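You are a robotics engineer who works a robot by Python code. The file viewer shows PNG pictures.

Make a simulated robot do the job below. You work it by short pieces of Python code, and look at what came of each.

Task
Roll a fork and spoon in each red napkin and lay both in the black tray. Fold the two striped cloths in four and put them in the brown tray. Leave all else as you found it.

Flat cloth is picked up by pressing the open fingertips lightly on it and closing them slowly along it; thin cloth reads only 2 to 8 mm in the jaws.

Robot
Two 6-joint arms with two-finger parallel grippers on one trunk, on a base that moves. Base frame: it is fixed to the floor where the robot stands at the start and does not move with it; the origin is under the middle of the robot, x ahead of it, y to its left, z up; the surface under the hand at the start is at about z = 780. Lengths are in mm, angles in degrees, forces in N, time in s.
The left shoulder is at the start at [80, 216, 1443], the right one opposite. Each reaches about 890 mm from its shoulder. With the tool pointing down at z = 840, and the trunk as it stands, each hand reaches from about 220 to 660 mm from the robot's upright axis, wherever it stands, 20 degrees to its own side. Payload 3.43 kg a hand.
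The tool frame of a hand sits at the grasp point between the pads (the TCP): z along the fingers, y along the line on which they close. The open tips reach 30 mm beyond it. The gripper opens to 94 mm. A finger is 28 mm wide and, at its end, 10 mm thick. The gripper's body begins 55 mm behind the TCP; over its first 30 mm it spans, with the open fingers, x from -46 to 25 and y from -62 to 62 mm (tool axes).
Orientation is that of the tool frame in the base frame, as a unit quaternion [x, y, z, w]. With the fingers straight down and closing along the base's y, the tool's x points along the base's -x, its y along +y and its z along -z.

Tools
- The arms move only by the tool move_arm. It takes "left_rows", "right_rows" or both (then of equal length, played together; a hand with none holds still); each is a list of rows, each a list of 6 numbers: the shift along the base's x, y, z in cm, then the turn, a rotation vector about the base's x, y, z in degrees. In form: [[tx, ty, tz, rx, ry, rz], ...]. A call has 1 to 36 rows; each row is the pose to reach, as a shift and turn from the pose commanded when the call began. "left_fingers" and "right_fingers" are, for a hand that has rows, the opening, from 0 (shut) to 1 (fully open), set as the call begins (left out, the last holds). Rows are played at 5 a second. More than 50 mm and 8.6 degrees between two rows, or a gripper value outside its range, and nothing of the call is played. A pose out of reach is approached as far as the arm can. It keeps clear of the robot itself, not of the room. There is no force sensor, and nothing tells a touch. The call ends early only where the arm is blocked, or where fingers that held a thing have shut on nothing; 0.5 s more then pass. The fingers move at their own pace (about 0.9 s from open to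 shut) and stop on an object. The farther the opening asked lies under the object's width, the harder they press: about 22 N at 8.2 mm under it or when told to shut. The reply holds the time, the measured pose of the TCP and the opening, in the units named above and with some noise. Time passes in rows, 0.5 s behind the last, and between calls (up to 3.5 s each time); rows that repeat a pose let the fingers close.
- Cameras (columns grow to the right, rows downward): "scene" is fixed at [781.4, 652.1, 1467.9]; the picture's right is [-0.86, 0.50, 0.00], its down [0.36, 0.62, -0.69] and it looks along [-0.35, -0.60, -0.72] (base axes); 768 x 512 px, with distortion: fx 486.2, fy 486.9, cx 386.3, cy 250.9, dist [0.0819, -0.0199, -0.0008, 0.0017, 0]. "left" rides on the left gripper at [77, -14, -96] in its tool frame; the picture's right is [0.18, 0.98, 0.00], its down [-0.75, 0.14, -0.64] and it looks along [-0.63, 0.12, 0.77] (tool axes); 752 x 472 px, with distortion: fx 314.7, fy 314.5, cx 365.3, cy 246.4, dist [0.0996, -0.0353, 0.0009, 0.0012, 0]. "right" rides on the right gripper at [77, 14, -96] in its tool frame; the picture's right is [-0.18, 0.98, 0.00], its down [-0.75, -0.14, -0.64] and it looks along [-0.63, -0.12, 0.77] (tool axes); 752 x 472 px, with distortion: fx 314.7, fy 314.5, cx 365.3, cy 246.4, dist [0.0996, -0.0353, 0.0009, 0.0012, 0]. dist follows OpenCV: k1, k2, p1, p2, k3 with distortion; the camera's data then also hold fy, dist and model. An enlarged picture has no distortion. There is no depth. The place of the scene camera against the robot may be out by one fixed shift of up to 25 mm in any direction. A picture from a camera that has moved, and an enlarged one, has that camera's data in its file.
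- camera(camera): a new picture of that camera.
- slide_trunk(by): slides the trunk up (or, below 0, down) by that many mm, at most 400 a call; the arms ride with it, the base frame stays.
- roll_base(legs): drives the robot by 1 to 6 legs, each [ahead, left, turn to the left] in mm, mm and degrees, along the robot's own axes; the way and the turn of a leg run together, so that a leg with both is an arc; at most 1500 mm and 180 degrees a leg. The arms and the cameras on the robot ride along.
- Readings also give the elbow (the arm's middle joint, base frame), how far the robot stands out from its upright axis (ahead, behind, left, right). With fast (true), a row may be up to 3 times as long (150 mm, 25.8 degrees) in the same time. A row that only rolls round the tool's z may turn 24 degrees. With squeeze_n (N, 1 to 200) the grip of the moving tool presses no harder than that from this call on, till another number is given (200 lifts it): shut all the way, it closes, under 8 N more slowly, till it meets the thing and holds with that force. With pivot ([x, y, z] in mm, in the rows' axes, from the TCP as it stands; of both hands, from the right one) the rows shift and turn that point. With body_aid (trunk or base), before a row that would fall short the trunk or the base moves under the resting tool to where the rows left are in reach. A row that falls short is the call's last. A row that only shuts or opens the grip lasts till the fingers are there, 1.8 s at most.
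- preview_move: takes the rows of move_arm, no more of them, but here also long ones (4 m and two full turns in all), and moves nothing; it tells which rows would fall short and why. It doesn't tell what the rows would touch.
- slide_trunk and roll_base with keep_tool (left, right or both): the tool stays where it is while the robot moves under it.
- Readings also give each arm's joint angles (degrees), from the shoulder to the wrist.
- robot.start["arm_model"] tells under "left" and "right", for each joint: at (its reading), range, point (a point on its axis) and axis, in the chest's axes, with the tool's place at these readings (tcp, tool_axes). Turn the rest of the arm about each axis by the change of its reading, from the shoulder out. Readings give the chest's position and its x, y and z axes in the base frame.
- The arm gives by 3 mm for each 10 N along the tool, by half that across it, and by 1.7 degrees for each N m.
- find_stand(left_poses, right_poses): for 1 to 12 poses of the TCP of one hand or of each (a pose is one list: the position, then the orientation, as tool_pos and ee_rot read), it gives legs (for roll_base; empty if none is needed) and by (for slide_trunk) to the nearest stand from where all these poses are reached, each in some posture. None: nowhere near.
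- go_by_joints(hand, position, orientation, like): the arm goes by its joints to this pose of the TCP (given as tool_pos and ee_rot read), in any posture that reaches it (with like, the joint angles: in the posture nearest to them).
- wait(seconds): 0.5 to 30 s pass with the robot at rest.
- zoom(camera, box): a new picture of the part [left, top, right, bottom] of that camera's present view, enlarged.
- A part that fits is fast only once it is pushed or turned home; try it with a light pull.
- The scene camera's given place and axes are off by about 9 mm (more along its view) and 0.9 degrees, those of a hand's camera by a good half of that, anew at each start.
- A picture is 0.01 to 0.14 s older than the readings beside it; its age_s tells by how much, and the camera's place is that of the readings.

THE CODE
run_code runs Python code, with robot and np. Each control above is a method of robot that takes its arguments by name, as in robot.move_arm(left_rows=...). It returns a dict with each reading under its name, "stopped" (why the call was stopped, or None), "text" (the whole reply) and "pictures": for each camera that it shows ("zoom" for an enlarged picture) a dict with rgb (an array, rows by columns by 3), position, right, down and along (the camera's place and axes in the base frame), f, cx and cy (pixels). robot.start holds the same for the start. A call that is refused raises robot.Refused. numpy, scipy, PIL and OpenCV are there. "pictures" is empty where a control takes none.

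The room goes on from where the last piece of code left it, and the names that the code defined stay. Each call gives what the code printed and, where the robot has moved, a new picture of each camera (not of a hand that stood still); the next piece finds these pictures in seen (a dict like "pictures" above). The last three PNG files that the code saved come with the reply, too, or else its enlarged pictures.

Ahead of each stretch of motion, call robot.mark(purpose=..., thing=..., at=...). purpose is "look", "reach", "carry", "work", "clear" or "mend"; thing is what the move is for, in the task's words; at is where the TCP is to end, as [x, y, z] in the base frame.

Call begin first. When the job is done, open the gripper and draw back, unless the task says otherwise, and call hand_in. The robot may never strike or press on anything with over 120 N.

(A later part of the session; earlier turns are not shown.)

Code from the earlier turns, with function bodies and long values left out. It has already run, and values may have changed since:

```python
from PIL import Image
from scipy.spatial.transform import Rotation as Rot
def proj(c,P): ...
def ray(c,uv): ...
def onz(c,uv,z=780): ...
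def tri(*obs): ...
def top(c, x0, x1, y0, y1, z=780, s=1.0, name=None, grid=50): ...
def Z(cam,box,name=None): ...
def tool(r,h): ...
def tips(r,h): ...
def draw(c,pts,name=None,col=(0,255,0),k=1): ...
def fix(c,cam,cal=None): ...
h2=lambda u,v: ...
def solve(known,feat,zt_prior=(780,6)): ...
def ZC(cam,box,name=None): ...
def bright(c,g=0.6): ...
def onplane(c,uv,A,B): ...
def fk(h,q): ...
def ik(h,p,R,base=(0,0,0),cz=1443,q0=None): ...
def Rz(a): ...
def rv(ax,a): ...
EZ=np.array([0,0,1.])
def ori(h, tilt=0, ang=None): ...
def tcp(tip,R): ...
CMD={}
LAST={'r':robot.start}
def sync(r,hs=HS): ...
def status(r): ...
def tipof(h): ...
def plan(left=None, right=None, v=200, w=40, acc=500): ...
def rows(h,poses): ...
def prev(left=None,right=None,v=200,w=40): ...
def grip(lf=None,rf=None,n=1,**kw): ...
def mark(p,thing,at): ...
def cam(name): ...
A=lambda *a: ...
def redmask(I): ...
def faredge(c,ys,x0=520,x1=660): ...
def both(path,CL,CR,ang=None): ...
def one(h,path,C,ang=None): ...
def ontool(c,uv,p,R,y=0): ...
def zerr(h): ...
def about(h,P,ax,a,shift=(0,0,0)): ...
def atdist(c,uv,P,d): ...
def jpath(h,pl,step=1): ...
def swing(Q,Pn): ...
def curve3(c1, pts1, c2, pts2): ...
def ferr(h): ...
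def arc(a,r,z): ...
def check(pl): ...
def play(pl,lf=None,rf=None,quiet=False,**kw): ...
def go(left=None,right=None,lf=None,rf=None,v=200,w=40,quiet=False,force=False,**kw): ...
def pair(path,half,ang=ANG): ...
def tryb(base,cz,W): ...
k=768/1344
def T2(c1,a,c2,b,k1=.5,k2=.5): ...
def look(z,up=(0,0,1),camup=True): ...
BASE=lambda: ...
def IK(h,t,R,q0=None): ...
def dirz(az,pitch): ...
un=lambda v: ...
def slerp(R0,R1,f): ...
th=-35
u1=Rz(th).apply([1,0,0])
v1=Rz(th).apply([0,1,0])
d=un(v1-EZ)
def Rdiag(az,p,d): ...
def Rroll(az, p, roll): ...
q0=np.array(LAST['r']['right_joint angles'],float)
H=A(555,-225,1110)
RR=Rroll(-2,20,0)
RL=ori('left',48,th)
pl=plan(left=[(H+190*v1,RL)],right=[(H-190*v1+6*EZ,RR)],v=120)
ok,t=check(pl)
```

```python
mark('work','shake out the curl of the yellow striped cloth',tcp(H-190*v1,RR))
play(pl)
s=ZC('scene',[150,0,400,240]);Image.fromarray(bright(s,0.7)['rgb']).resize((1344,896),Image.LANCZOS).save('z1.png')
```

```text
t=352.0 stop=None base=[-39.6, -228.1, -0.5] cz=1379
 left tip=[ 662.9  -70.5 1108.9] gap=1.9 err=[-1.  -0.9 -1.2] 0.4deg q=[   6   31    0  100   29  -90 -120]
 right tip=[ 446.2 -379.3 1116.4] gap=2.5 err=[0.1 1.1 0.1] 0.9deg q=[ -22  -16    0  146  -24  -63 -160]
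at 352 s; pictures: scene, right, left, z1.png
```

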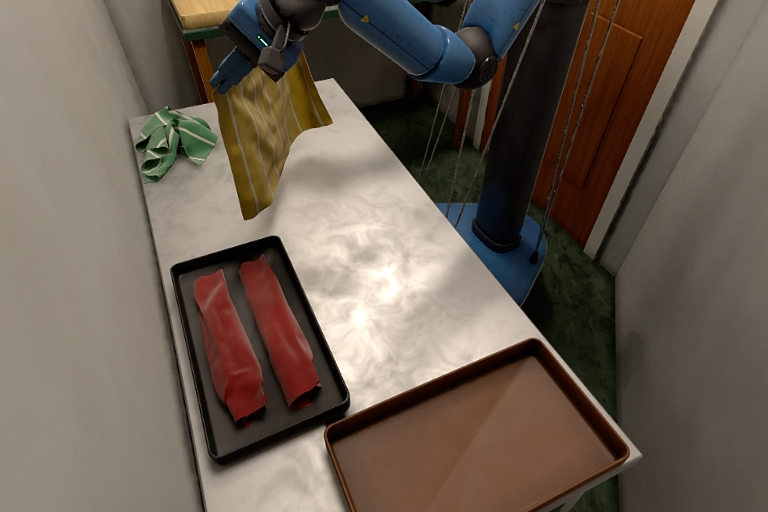

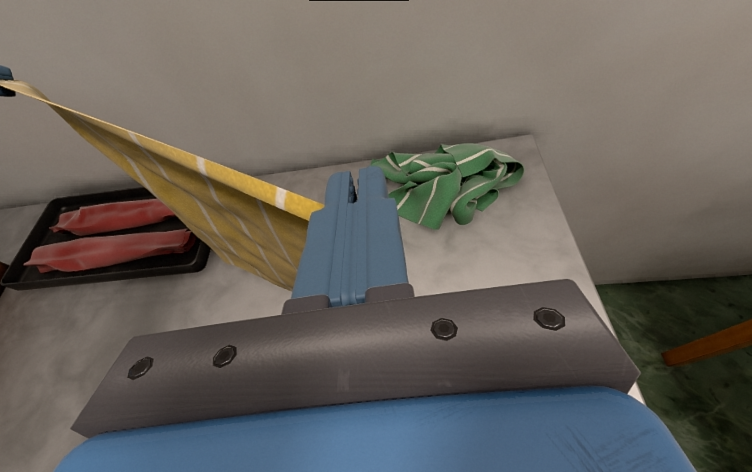

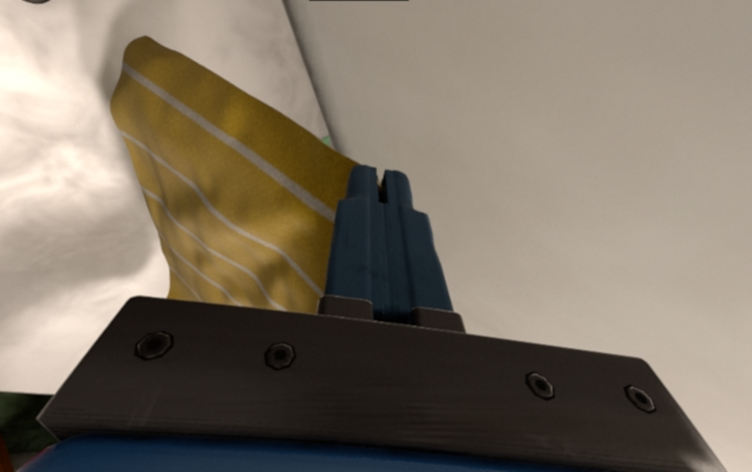

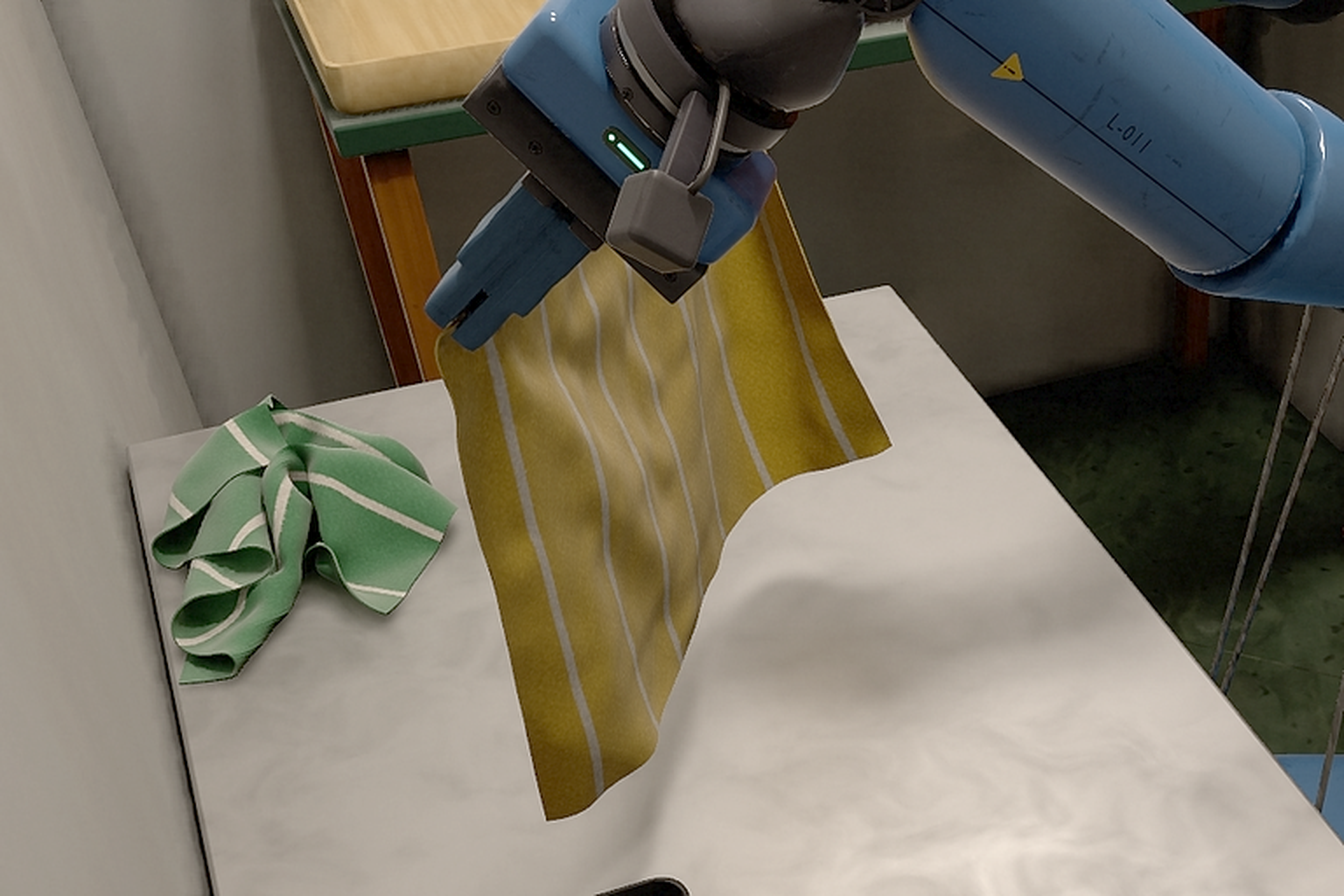

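```python
s=ZC('scene',[150,0,400,240]);Image.fromarray(bright(s,0.7)['rgb']).resize((1344,896),Image.LANCZOS).save('z1.png')
l=cam('left');Image.fromarray(bright(l,0.7)['rgb']).resize((1504,944),Image.LANCZOS).save('z2.png')
sc=cam('scene')
print('wall feet',onz(sc,[(615,278),(617,370),(585,250),(485,155)],0))
print('other table edge',onz(sc,[(186,40),(380,8)],760))
```

```text
wall feet [[-630.8  -11.8    0. ]
 [-320.   276.8    0. ]
 [-643.9 -179.3    0. ]
 [-703.3 -922.4    0. ]]
other table edge [[  542.9 -1099.1   760. ]
 [ -156.6 -1046.5   760. ]]
at 354 s; pictures: z1.png, z2.png
```

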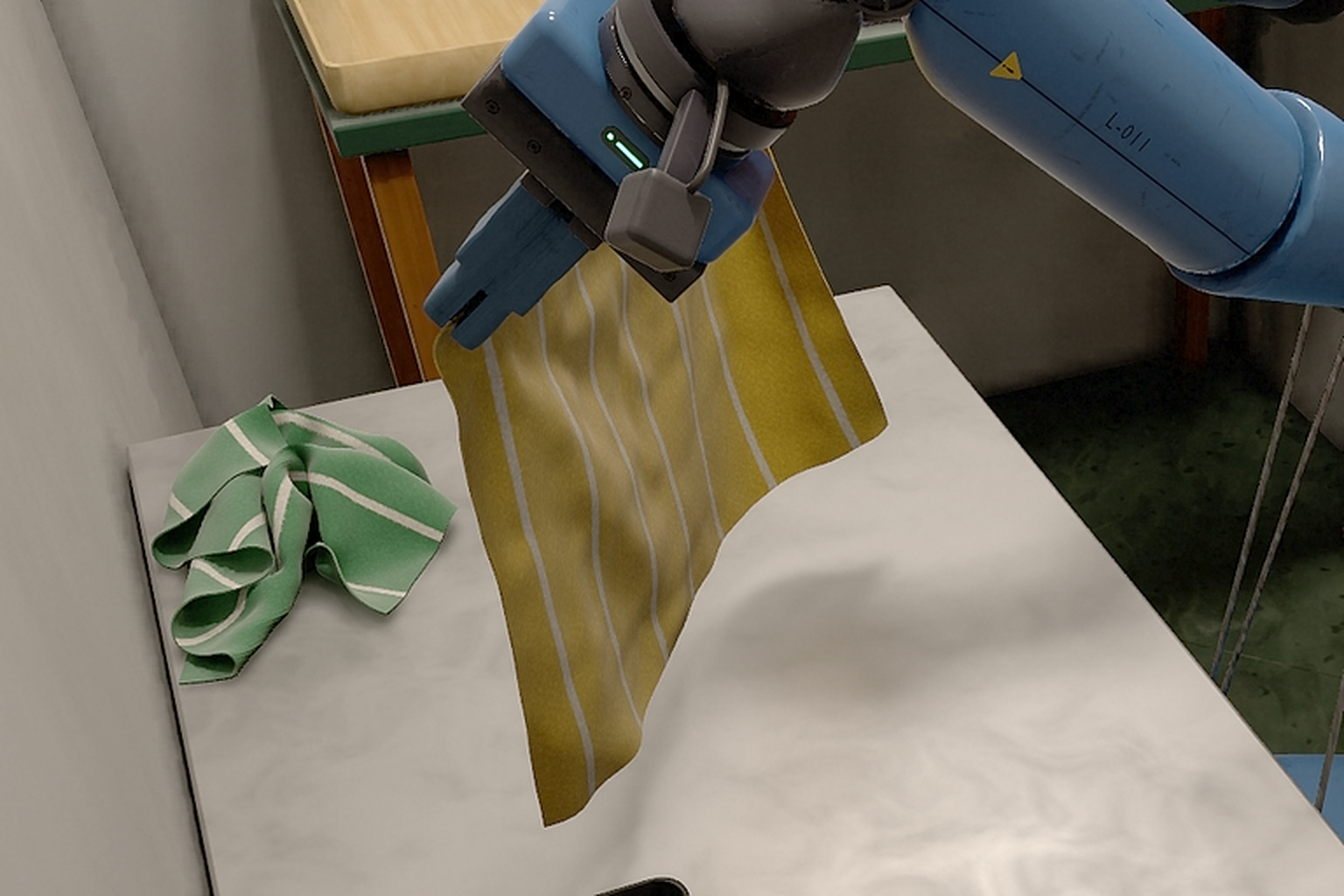

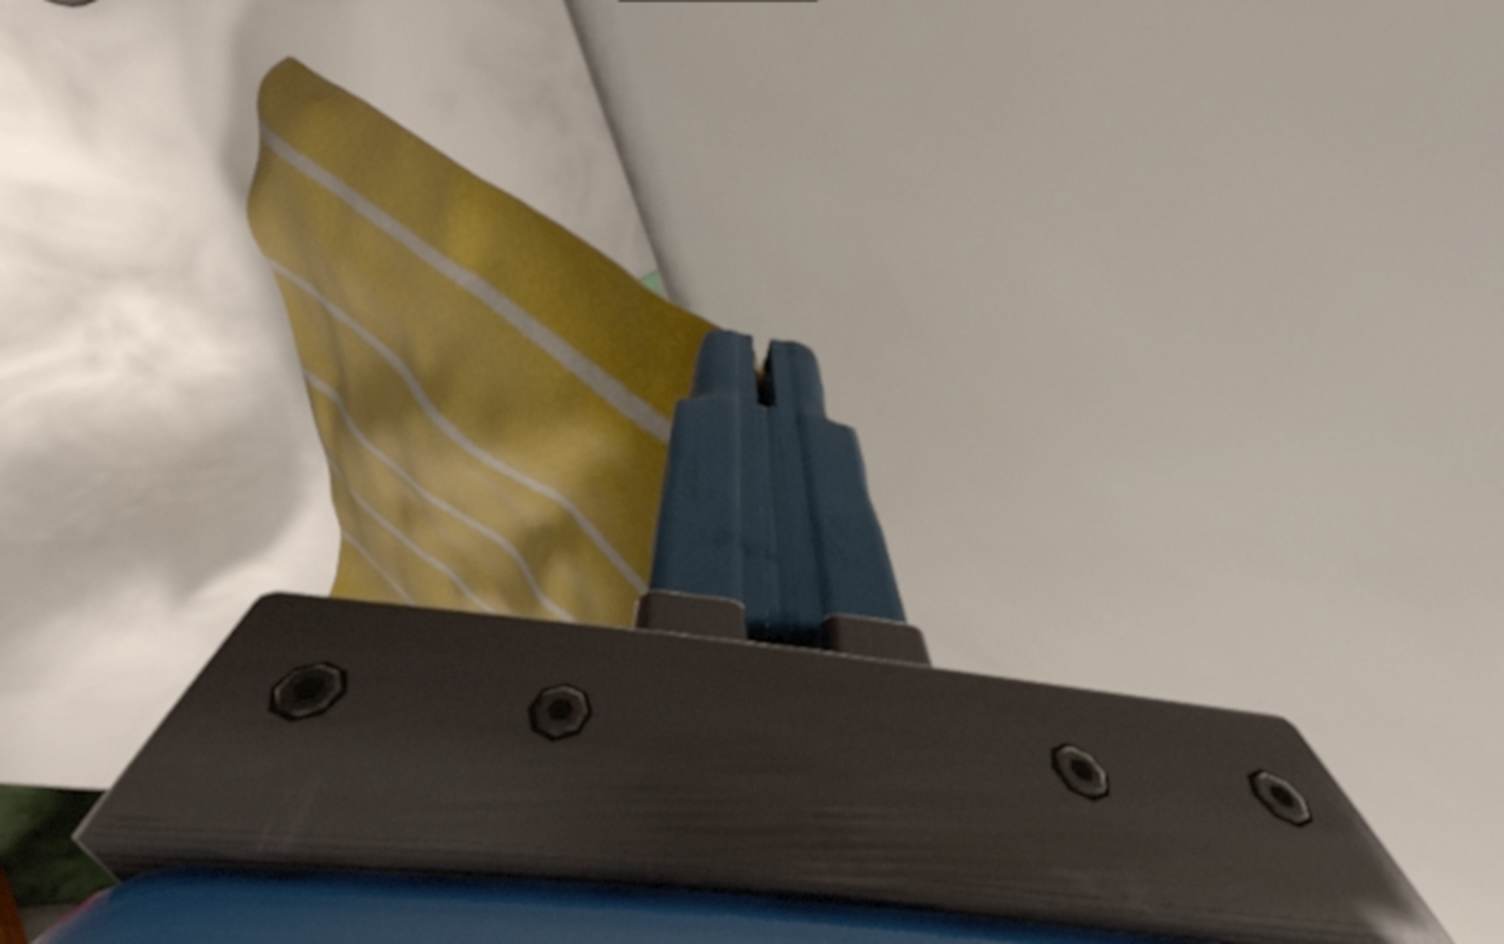

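```python
C2=T2(s,(545,827),l,(290,58),k,.5)
print(atdist(s,(887*k,425*k),tipof('right'),285),atdist(s,(887*k,425*k),tipof('right'),295))
for a,b in [((592,790),(263,130)),((638,735),(275,263)),((666,660),(307,373)),((692,595),(328,460)),((720,538),(342,533))]:T2(s,a,l,b,k,.5)
S=A(490,-215,781)
def fold1(S,th,halfw,uu):
    u=Rz(th).apply([1,0,0]);v=Rz(th).apply([0,1,0]);W={'left':[],'right':[]}
    for du,z,tl,pr in uu:
        c=S+du*u;c[2]=z
        W['left'].append((c+halfw*v,ori('left',tl,th)));W['right'].append((c-halfw*v,Rroll(-3,pr,0)))
    return W
uu=[(105,1070,48,20),(40,1020,48,22),(-20,960,48,25),(-62,915,46,28),(-10,885,38,40),(45,840,25,52),(66,800,15,60)]
W=fold1(S,-35,188,uu)
def elbow(h,q):
    P,M,J=fk(h,q);return J
for base in [(-120,-240,-20),(-110,-240,-27)]:
    print(base)
    for o in tryb(base,1379,W):print('  ',o)
```

```text
[681.4 -85.1 832.5] 1.7
[array([ 455.1, -140.3,  963.1]), array([ 376.7, -324.2,  845.4])] [array([ 462.8, -122.2,  974.7]), array([ 369. , -342.2,  833.8])]
[652.6 -95.5 836.5] 1.6
[ 613.4 -142.2  822.4] 1.5
[ 579.5 -187.1  829.3] 1.5
[ 545.9 -230.6  833.6] 0.9
[ 509.9 -277.1  832.8] 0.6
(-120, -240, -20)
   ('l', [25, 32, 0, 89, 29, -82, -123], 0.0)
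   ('l', [30, 22, 0, 97, 32, -82, -129], 0.0)
   ('l', [36, 13, 0, 99, 36, -79, -137], 0.0)
   ('l', [40, 8, 0, 98, 37, -78, -143], 0.0)
   ('l', [32, 16, 0, 86, 28, -76, -137], 0.0)
   ('l', [24, 29, 0, 63, 16, -73, -131], 0.0)
   ('l', [20, 43, 0, 33, 10, -64, -128], 0.0)
   ('r', [-28, 6, 0, 114, -13, -51, -168], 0.0)
   ('r', [-36, -2, 0, 116, -23, -49, -157], 0.0)
   ('r', [-44, -9, 0, 113, -34, -48, -143], 0.0)
   ('r', [-51, -11, 0, 110, -41, -49, -132], 0.0)
   ('r', [-40, -4, 0, 104, -22, -55, -152], 0.0)
   ('r', [-32, 7, 0, 90, -10, -60, -163], 0.0)
   ('r', [-29, 14, 0, 76, -7, -61, -166], 0.0)
(-110, -240, -27)
   ('l', [34, 28, 0, 96, 30, -86, -124], 0.0)
   ('l', [40, 18, 0, 103, 34, -85, -130], 0.0)
   ('l', [47, 9, 0, 103, 38, -82, -139], 0.0)
   ('l', [51, 5, 0, 102, 39, -81, -146], 0.0)
   ('l', [42, 12, 0, 92, 29, -79, -140], 0.0)
   ('l', [33, 23, 0, 72, 17, -76, -133], 0.0)
   ('l', [29, 34, 0, 50, 9, -72, -129], 0.0)
   ('r', [-35, 9, 0, 110, -13, -50, -168], 0.0)
   ('r', [-42, 0, 0, 113, -22, -48, -158], 0.0)
   ('r', [-50, -6, 0, 111, -33, -47, -145], 0.0)
   ('r', [-56, -9, 0, 108, -39, -48, -135], 0.0)
   ('r', [-46, -1, 0, 101, -21, -54, -153], 0.0)
   ('r', [-38, 10, 0, 86, -10, -59, -164], 0.0)
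   ('r', [-35, 17, 0, 72, -7, -60, -167], 0.0)
at 354 s; pictures: none, as the robot has not moved
```

```python
mark('work','lay down the yellow striped cloth',tcp(S-60*u1+188*v1+140*EZ,ori('left',46,th)))
r=robot.roll_base(legs=[[-71,-27,-24]],keep_tool='both');sync(r);status(r)
uu=[(120,1100,48,20),(165,1072,48,20),(130,1048,48,20),(60,1030,48,21),(-10,1008,48,23),(-55,982,48,25),(-63,950,47,27),(-60,924,46,28)]
W=fold1(S,-35,188,uu)
pl=plan(**W,v=[110,110,110,110,110,110,90,70]);ok,t=check(pl);print(ok,t)
```

```text
t=358.1 stop=None base=[-115.1, -243.5, -24.1] cz=1379
 left tip=[ 663.6  -72.  1108.5] gap=1.9 err=[0. 0. 0.] 0.0deg q=[  37   32    0   98   34  -93 -125]
 right tip=[ 446.8 -379.9 1115.9] gap=2.5 err=[0. 0. 0.] 0.0deg q=[ -40   10    0  118  -19  -60 -165]
True every row is in reach
at 358 s; pictures: scene
```

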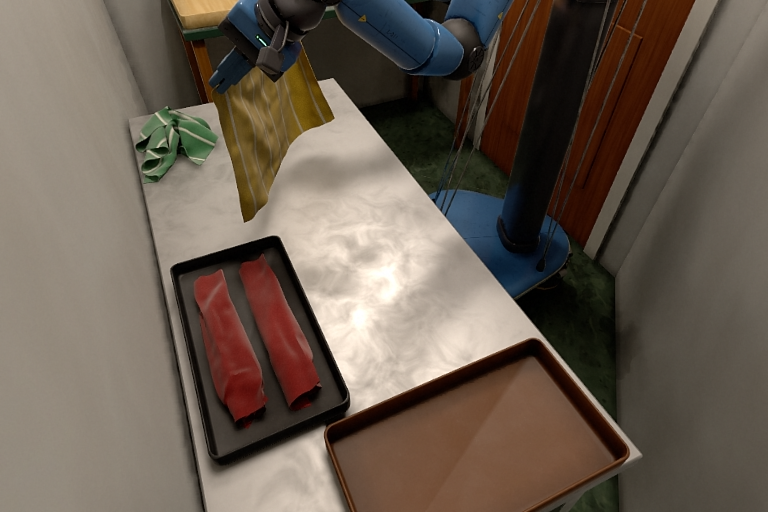

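```python
play(pl)
s=ZC('scene',[170,60,420,260]);Image.fromarray(bright(s,0.8)['rgb']).resize((1344,896),Image.LANCZOS).save('z1.png')
top(bright(s,0.8),280,760,-520,20,z=782,s=2,name='t1.png')
```

```text
t=363.5 stop=None base=[-115.1, -243.6, -24.1] cz=1379
 left tip=[547.7 -27.7 923.9] gap=1.9 err=[-0.9 -0.9 -0.1] 0.5deg q=[  47    7    0  101   38  -82 -144]
 right tip=[ 333.  -333.5  925.1] gap=2.4 err=[-0.1  0.8  1. ] 0.5deg q=[ -54   -9    0  110  -39  -49 -136]
at 364 s; pictures: scene, right, left, z1.png, t1.png
```

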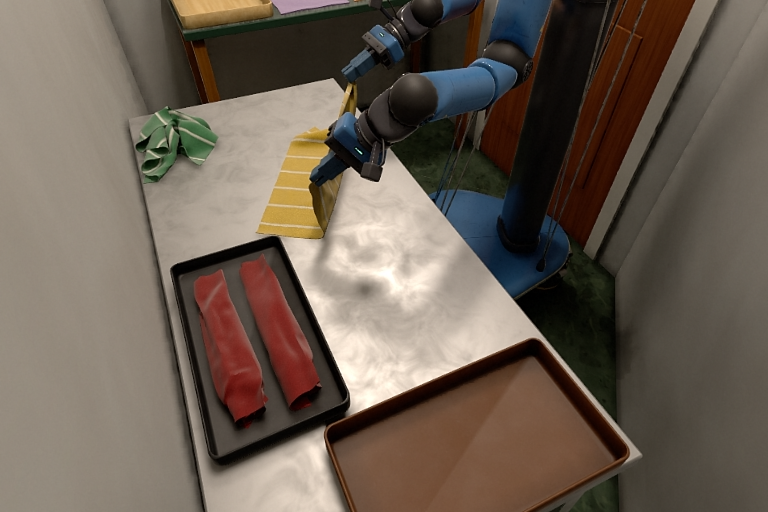

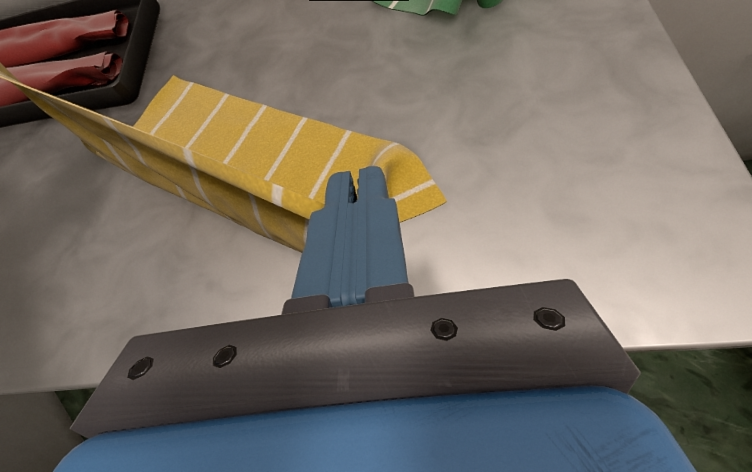

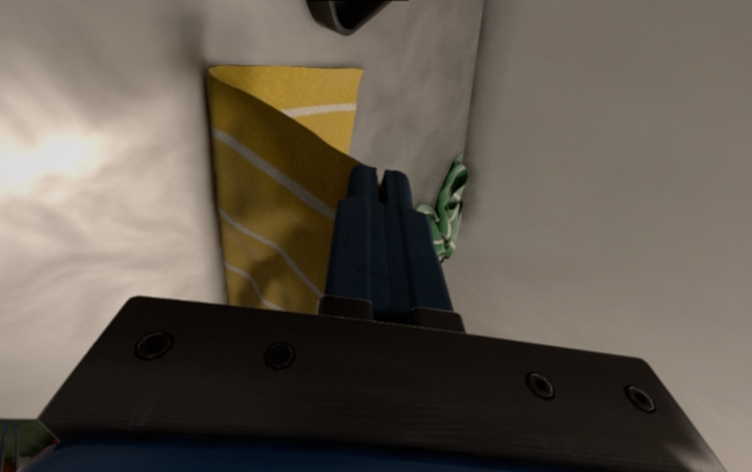

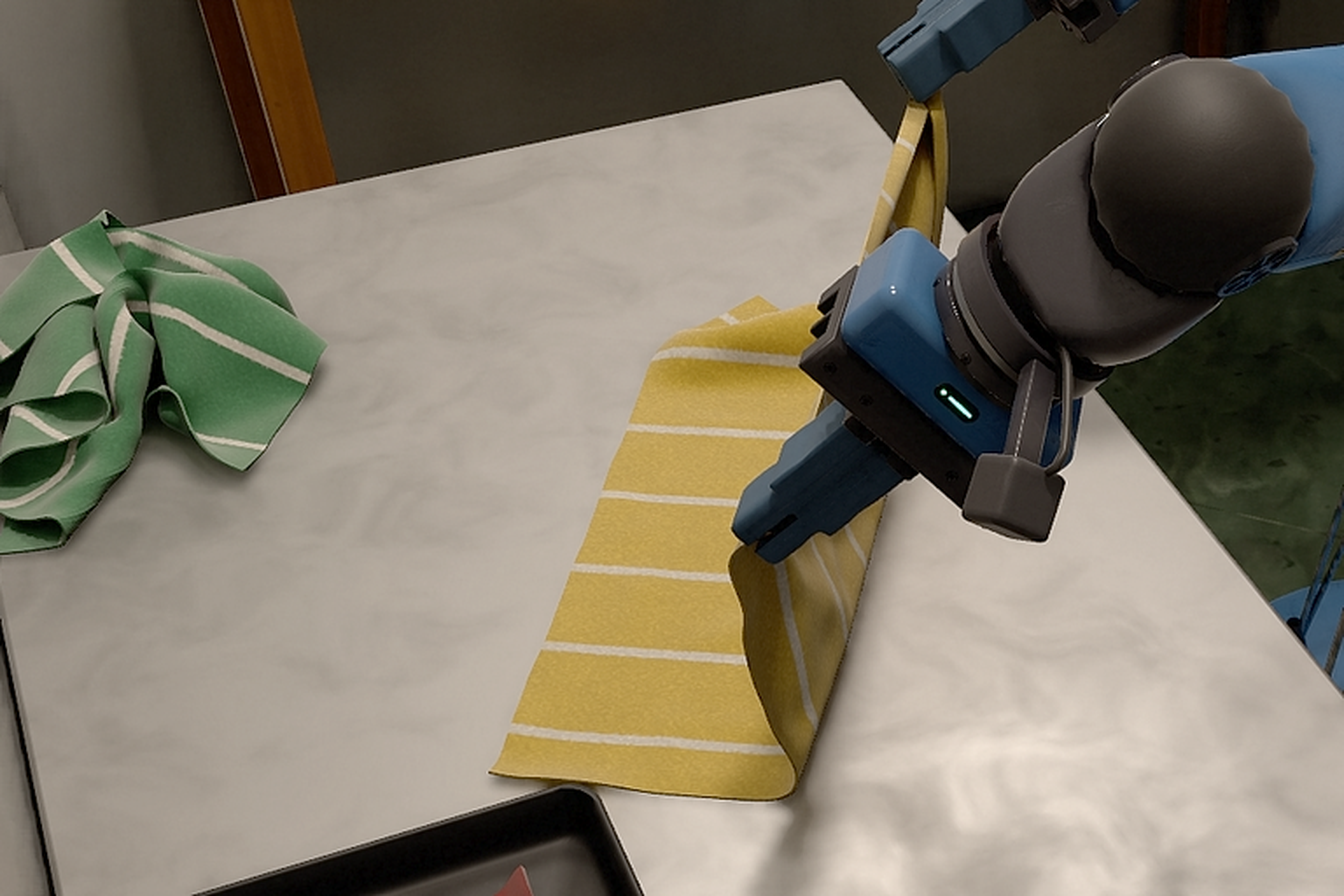

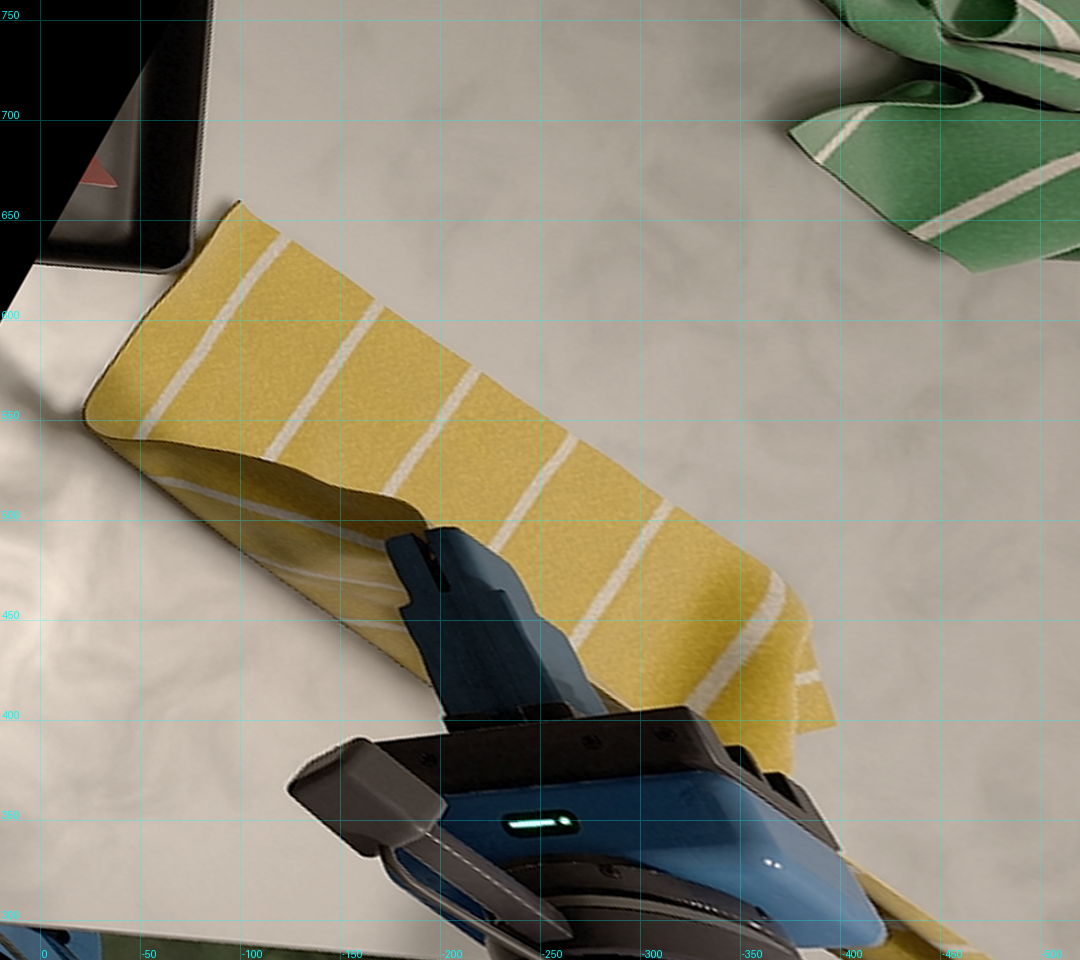

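```python
R8=ZC('right',[280,110,480,270]);Image.fromarray(bright(R8,0.8)['rgb']).resize((1504,944),Image.LANCZOS).save('z1.png')
r_=cam('right');top(r_,250,700,-520,-50,z=782,s=2.2,name='t1.png')
s=ZC('scene',[280,70,380,160]);Image.fromarray(bright(s,0.8)['rgb']).resize((1344,896),Image.LANCZOS).save('z2.png')
```

```text
at 364 s; pictures: z1.png, t1.png, z2.png
```

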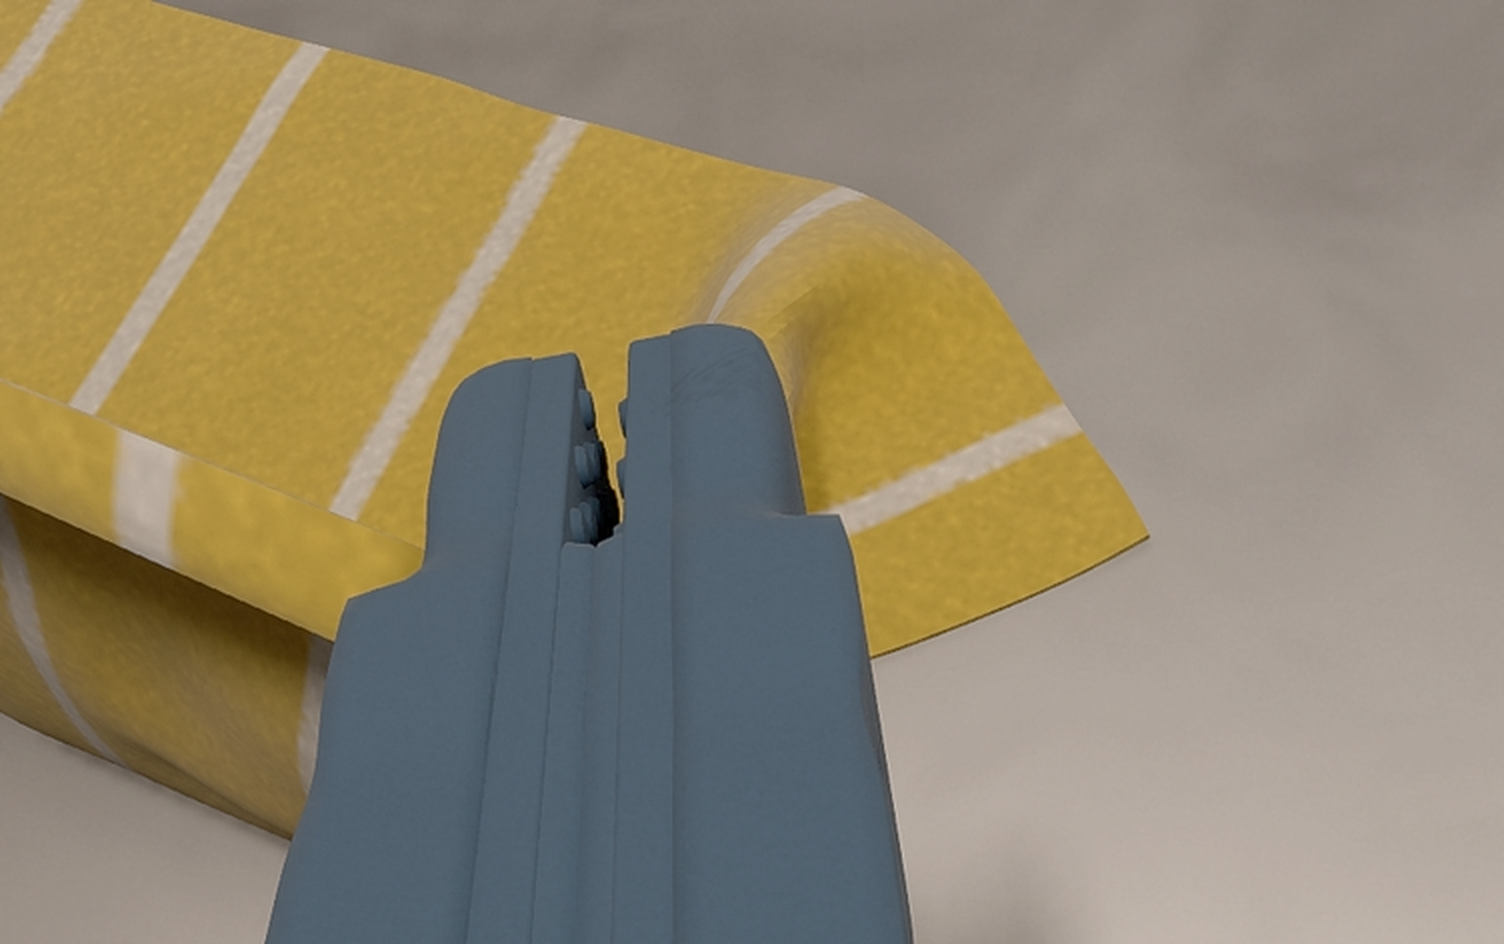

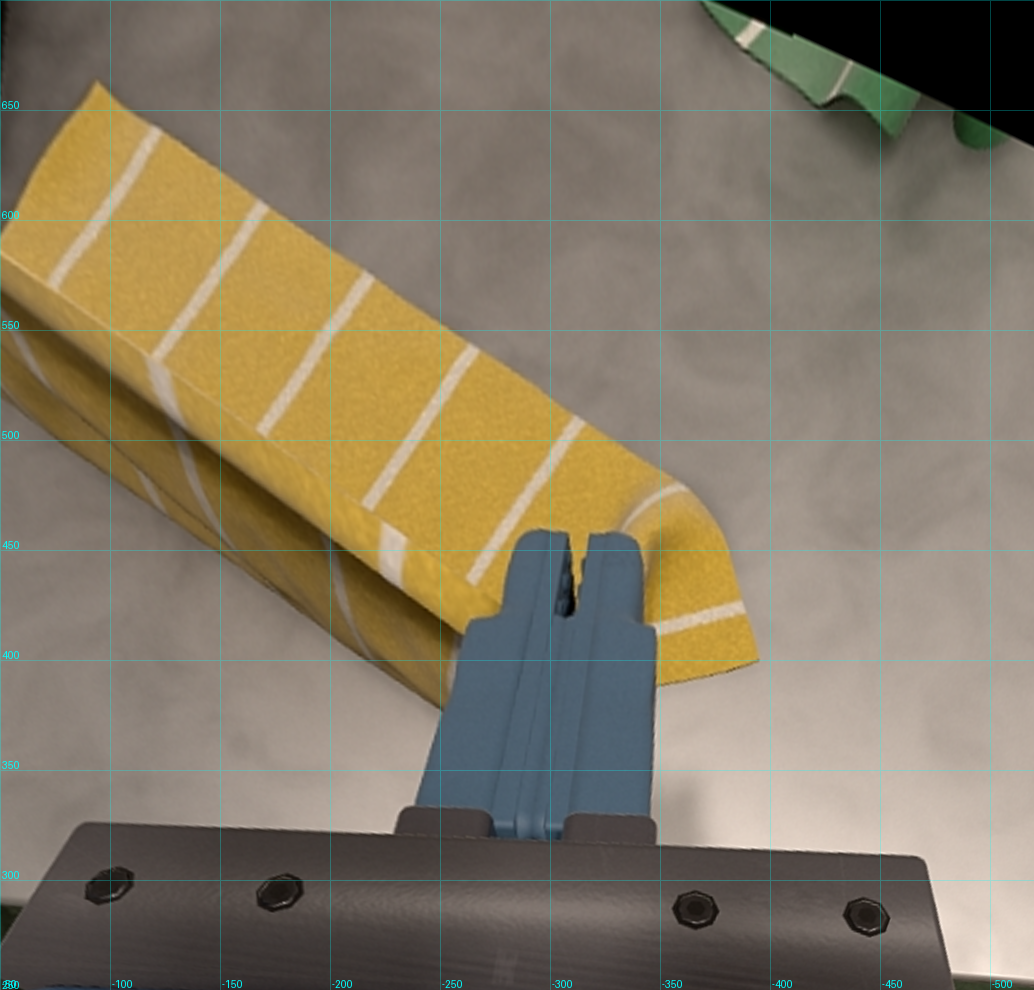

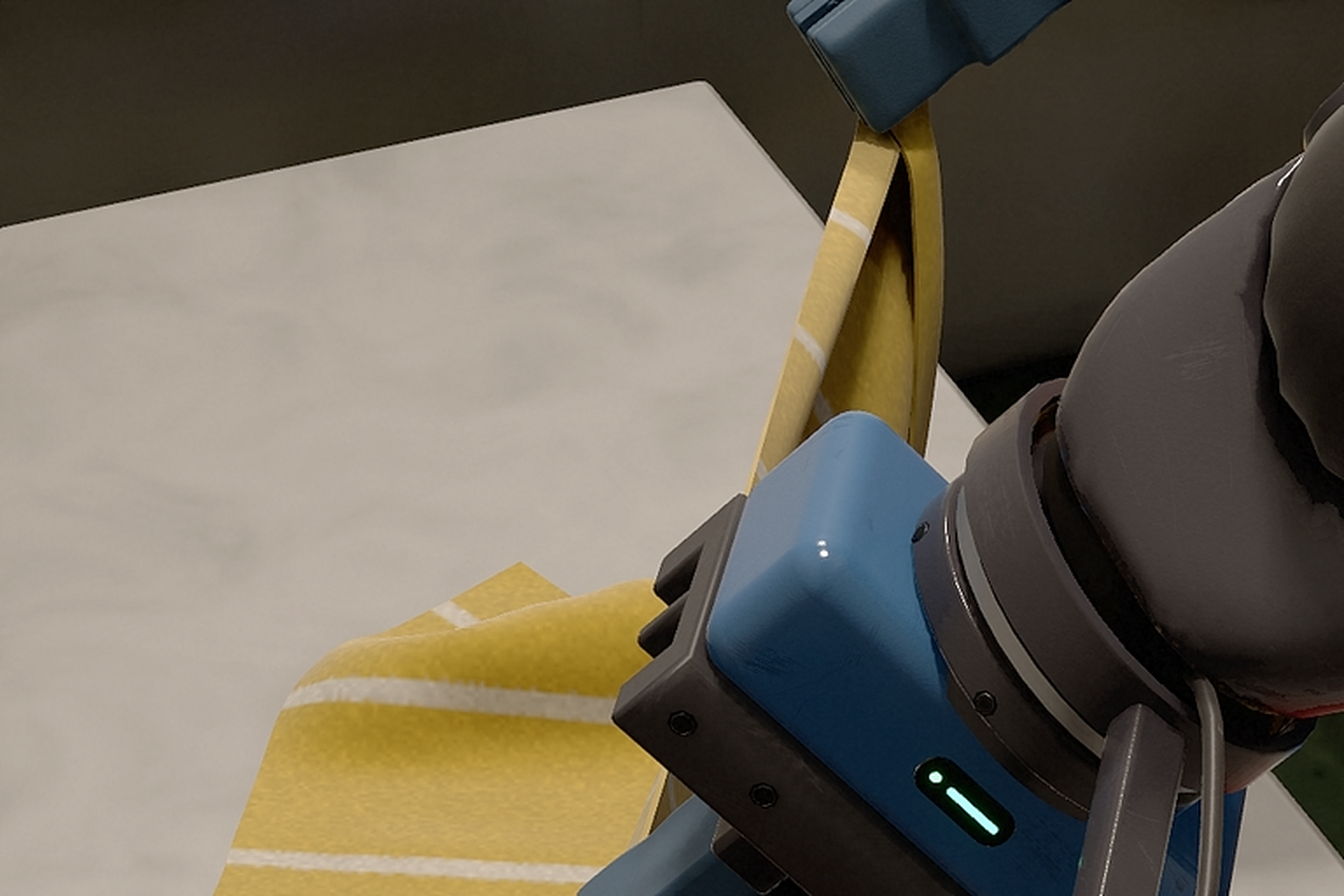

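```python
sync(LAST['r'])
uu=[(-72,985,47,28),(-92,1045,48,28),(-100,1082,48,28)]
W=fold1(S,-35,187,uu)
pl=plan(**W,v=100);ok,t=check(pl);print(ok,t);jpath('right',pl,4)
assert ok
mark('mend','yellow striped cloth: free the tucked side edge',tcp(*W['left'][-1]))
play(pl)
s=ZC('scene',[230,0,480,240]);Image.fromarray(bright(s,0.7)['rgb']).resize((1344,896),Image.LANCZOS).save('z1.png')
```

```text
False right hand would fall short: row 8, 9, 10, 11 (row 8: the arm would meet the robot's body; short by 10.0 mm and 0.0 degrees; the last pose is in reach with the trunk moved by 100.0 mm; with body_aid the robot looks for a place from which the rows are in reach)
right [ 306. -332.  943.] [ -54   -9    0  110  -38  -50 -136] 0.0
right [ 295. -324. 1009.] [ -57   -8    0  121  -36  -62 -142] 0.0
right [ 277. -311. 1081.] [ -61   -4    0  131  -36  -75 -148] 0.0
right [ 274. -309. 1096.] [ -62   -3    0  133  -36  -78 -150] 0.0
Traceback (most recent call last):
  File "code166", line 5, in <module>
    assert ok
           ^^
AssertionError
at 364 s; pictures: scene
```

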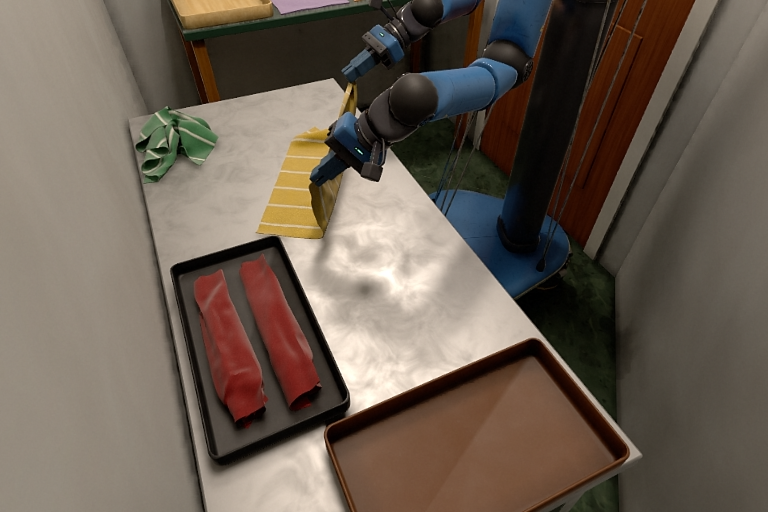

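```python
def fold1(S,th,halfw,uu):
    u=Rz(th).apply([1,0,0]);v=Rz(th).apply([0,1,0]);W={'left':[],'right':[]}
    for du,z,tl,pr,az in uu:
        c=S+du*u;c[2]=z
        W['left'].append((c+halfw*v,ori('left',tl,th)));W['right'].append((c-halfw*v,Rroll(az,pr,0)))
    return W
uu=[(-70,985,47,27,4),(-88,1045,48,25,10),(-95,1082,48,25,13)]
W=fold1(S,-35,187,uu)
pl=plan(**W,v=100);ok,t=check(pl);print(ok,t);jpath('right',pl,4)
assert ok
mark('mend','yellow striped cloth: free the tucked side edge',tcp(*W['left'][-1]))
play(pl)
s=ZC('scene',[230,0,480,240]);Image.fromarray(bright(s,0.7)['rgb']).resize((1344,896),Image.LANCZOS).save('z1.png')
```

```text
True every row is in reach
right [ 306. -332.  943.] [ -54   -9    0  110  -38  -49 -137] 0.0
right [ 297. -329. 1008.] [ -52  -11    0  123  -25  -53 -154] 0.0
right [ 280. -321. 1080.] [ -51  -10    0  134  -15  -61 -166] 0.0
right [ 278. -320. 1095.] [ -50   -9    0  137  -13  -64 -169] 0.0
t=366.4 stop=None base=[-115.1, -243.6, -24.1] cz=1379
 left tip=[ 519.3   -7.5 1081.8] gap=1.9 err=[-0.1 -0.3 -0.2] 0.2deg q=[  52   14    0  122   43 -104 -130]
 right tip=[ 304.9 -313.6 1081.4] gap=2.4 err=[-0.1  0.2 -0.7] 0.3deg q=[ -50   -9    0  136  -14  -64 -168]
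at 367 s; pictures: scene, right, left, z1.png
```

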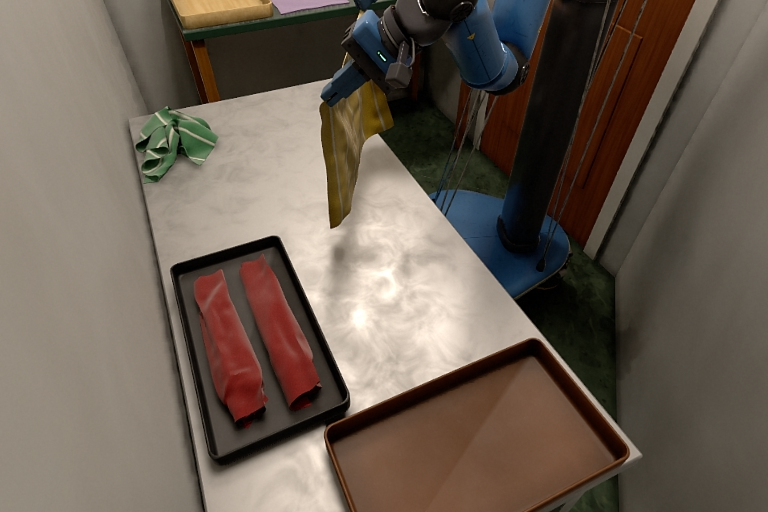

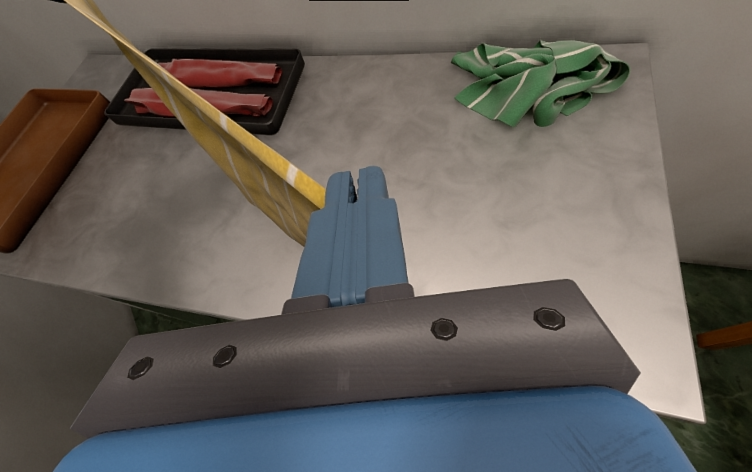

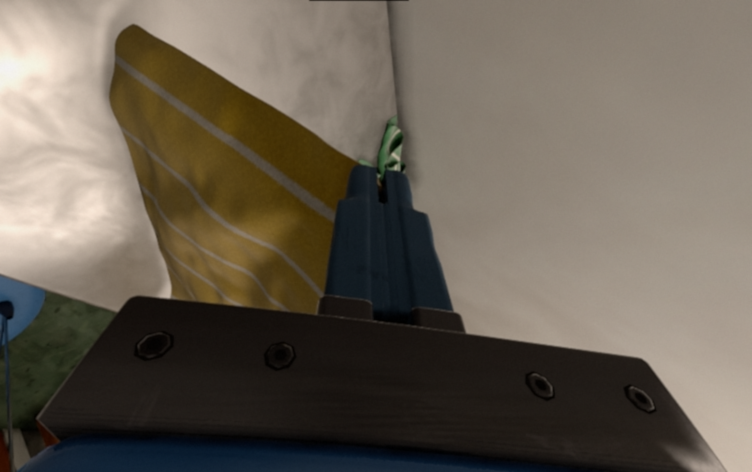

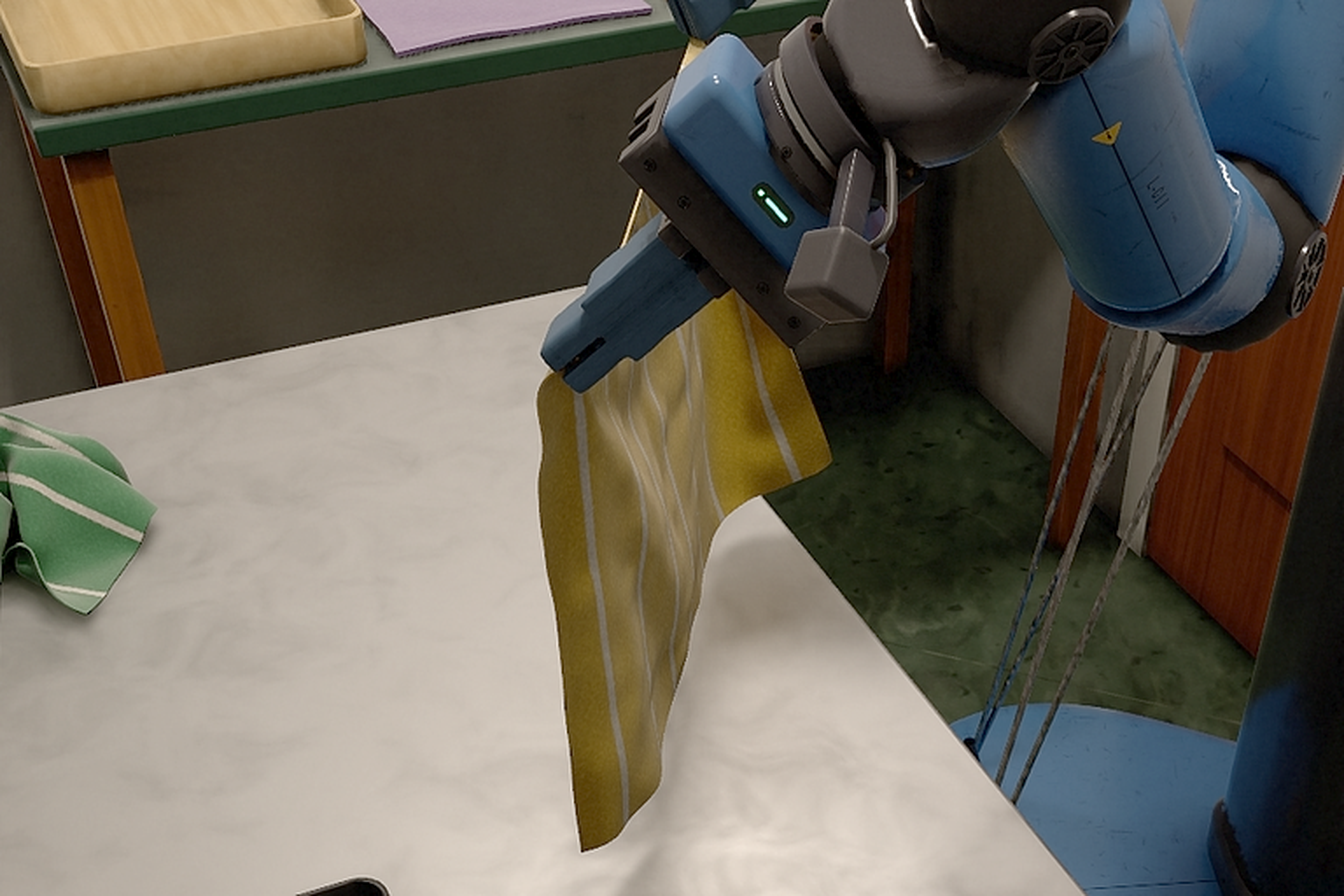

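```python
uu=[(-78,1058,48,25,11),(-20,1024,48,26,6),(50,972,49,29,0),(115,903,52,34,-5),(165,845,55,40,-9)]
W=fold1(S,-35,187,uu)
c_=S+203*u1-184*v1;c_[2]=803
W['right'].append((c_,Rroll(-12,45,0)));c_=S+172*u1+187*v1;c_[2]=838;W['left'].append((c_,ori('left',55,-35)))
pl=plan(**W,v=[80,120,120,120,100,70]);ok,t=check(pl);print(ok,t);jpath('right',pl,5);jpath('left',pl,10)
print([round(np.linalg.norm((a[0]+a[1].apply([0,0,30]))-(b[0]+b[1].apply([0,0,30])))) for a,b in zip(pl['left'],pl['right'])])
assert ok
mark('work','spread the yellow striped cloth flat',tcp(*W['right'][-1]))
play(pl)
s=ZC('scene',[150,60,420,260]);Image.fromarray(bright(s,0.8)['rgb']).resize((1344,896),Image.LANCZOS).save('z1.png')
top(bright(s,0.8),250,800,-560,30,z=782,s=1.8,name='t1.png')
```

```text
True every row is in reach
right [ 279. -320. 1092.] [ -50   -9    0  136  -13  -64 -168] 0.0
right [ 341. -361. 1036.] [ -42   -5    0  122  -13  -54 -167] 0.0
right [ 418. -410.  963.] [ -35    4    0  101  -14  -47 -164] 0.0
right [ 476. -448.  888.] [ -30   15    0   77  -16  -41 -160] 0.0
right [ 523. -474.  832.] [ -27   29    0   48  -19  -33 -154] 0.0
right [ 530. -478.  824.] [ -27   33    0   41  -20  -31 -152] 0.0
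left [ 502.    5. 1099.] [  52   14    0  121   43 -103 -130] 0.0
left [640. -92. 967.] [  34   20    0   86   35  -69 -136] 0.0
left [ 718. -146.  856.] [  27   37    0   33   57  -37 -165] 0.0
left [ 718. -146.  855.] [  27   37    0   33   57  -37 -165] 0.0
[374, 374, 374, 374, 374, 374, 374, 374, 374, 374, 374, 374, 374, 374, 374, 374, 374, 374, 374, 374, 374, 374, 374]
t=374.9 stop=None base=[-115.1, -243.6, -24.1] cz=1379
 left tip=[ 737.9 -160.2  837.4] gap=1.9 err=[-0.2  0.2 -0.5] 0.2deg q=[  27   37    0   34   56  -37 -165]
 right tip=[ 550.9 -481.3  802.5] gap=2.4 err=[-0.   0.8 -0.6] 0.4deg q=[ -27   32    0   41  -21  -31 -152]
at 375 s; pictures: scene, right, left, z1.png, t1.png
```

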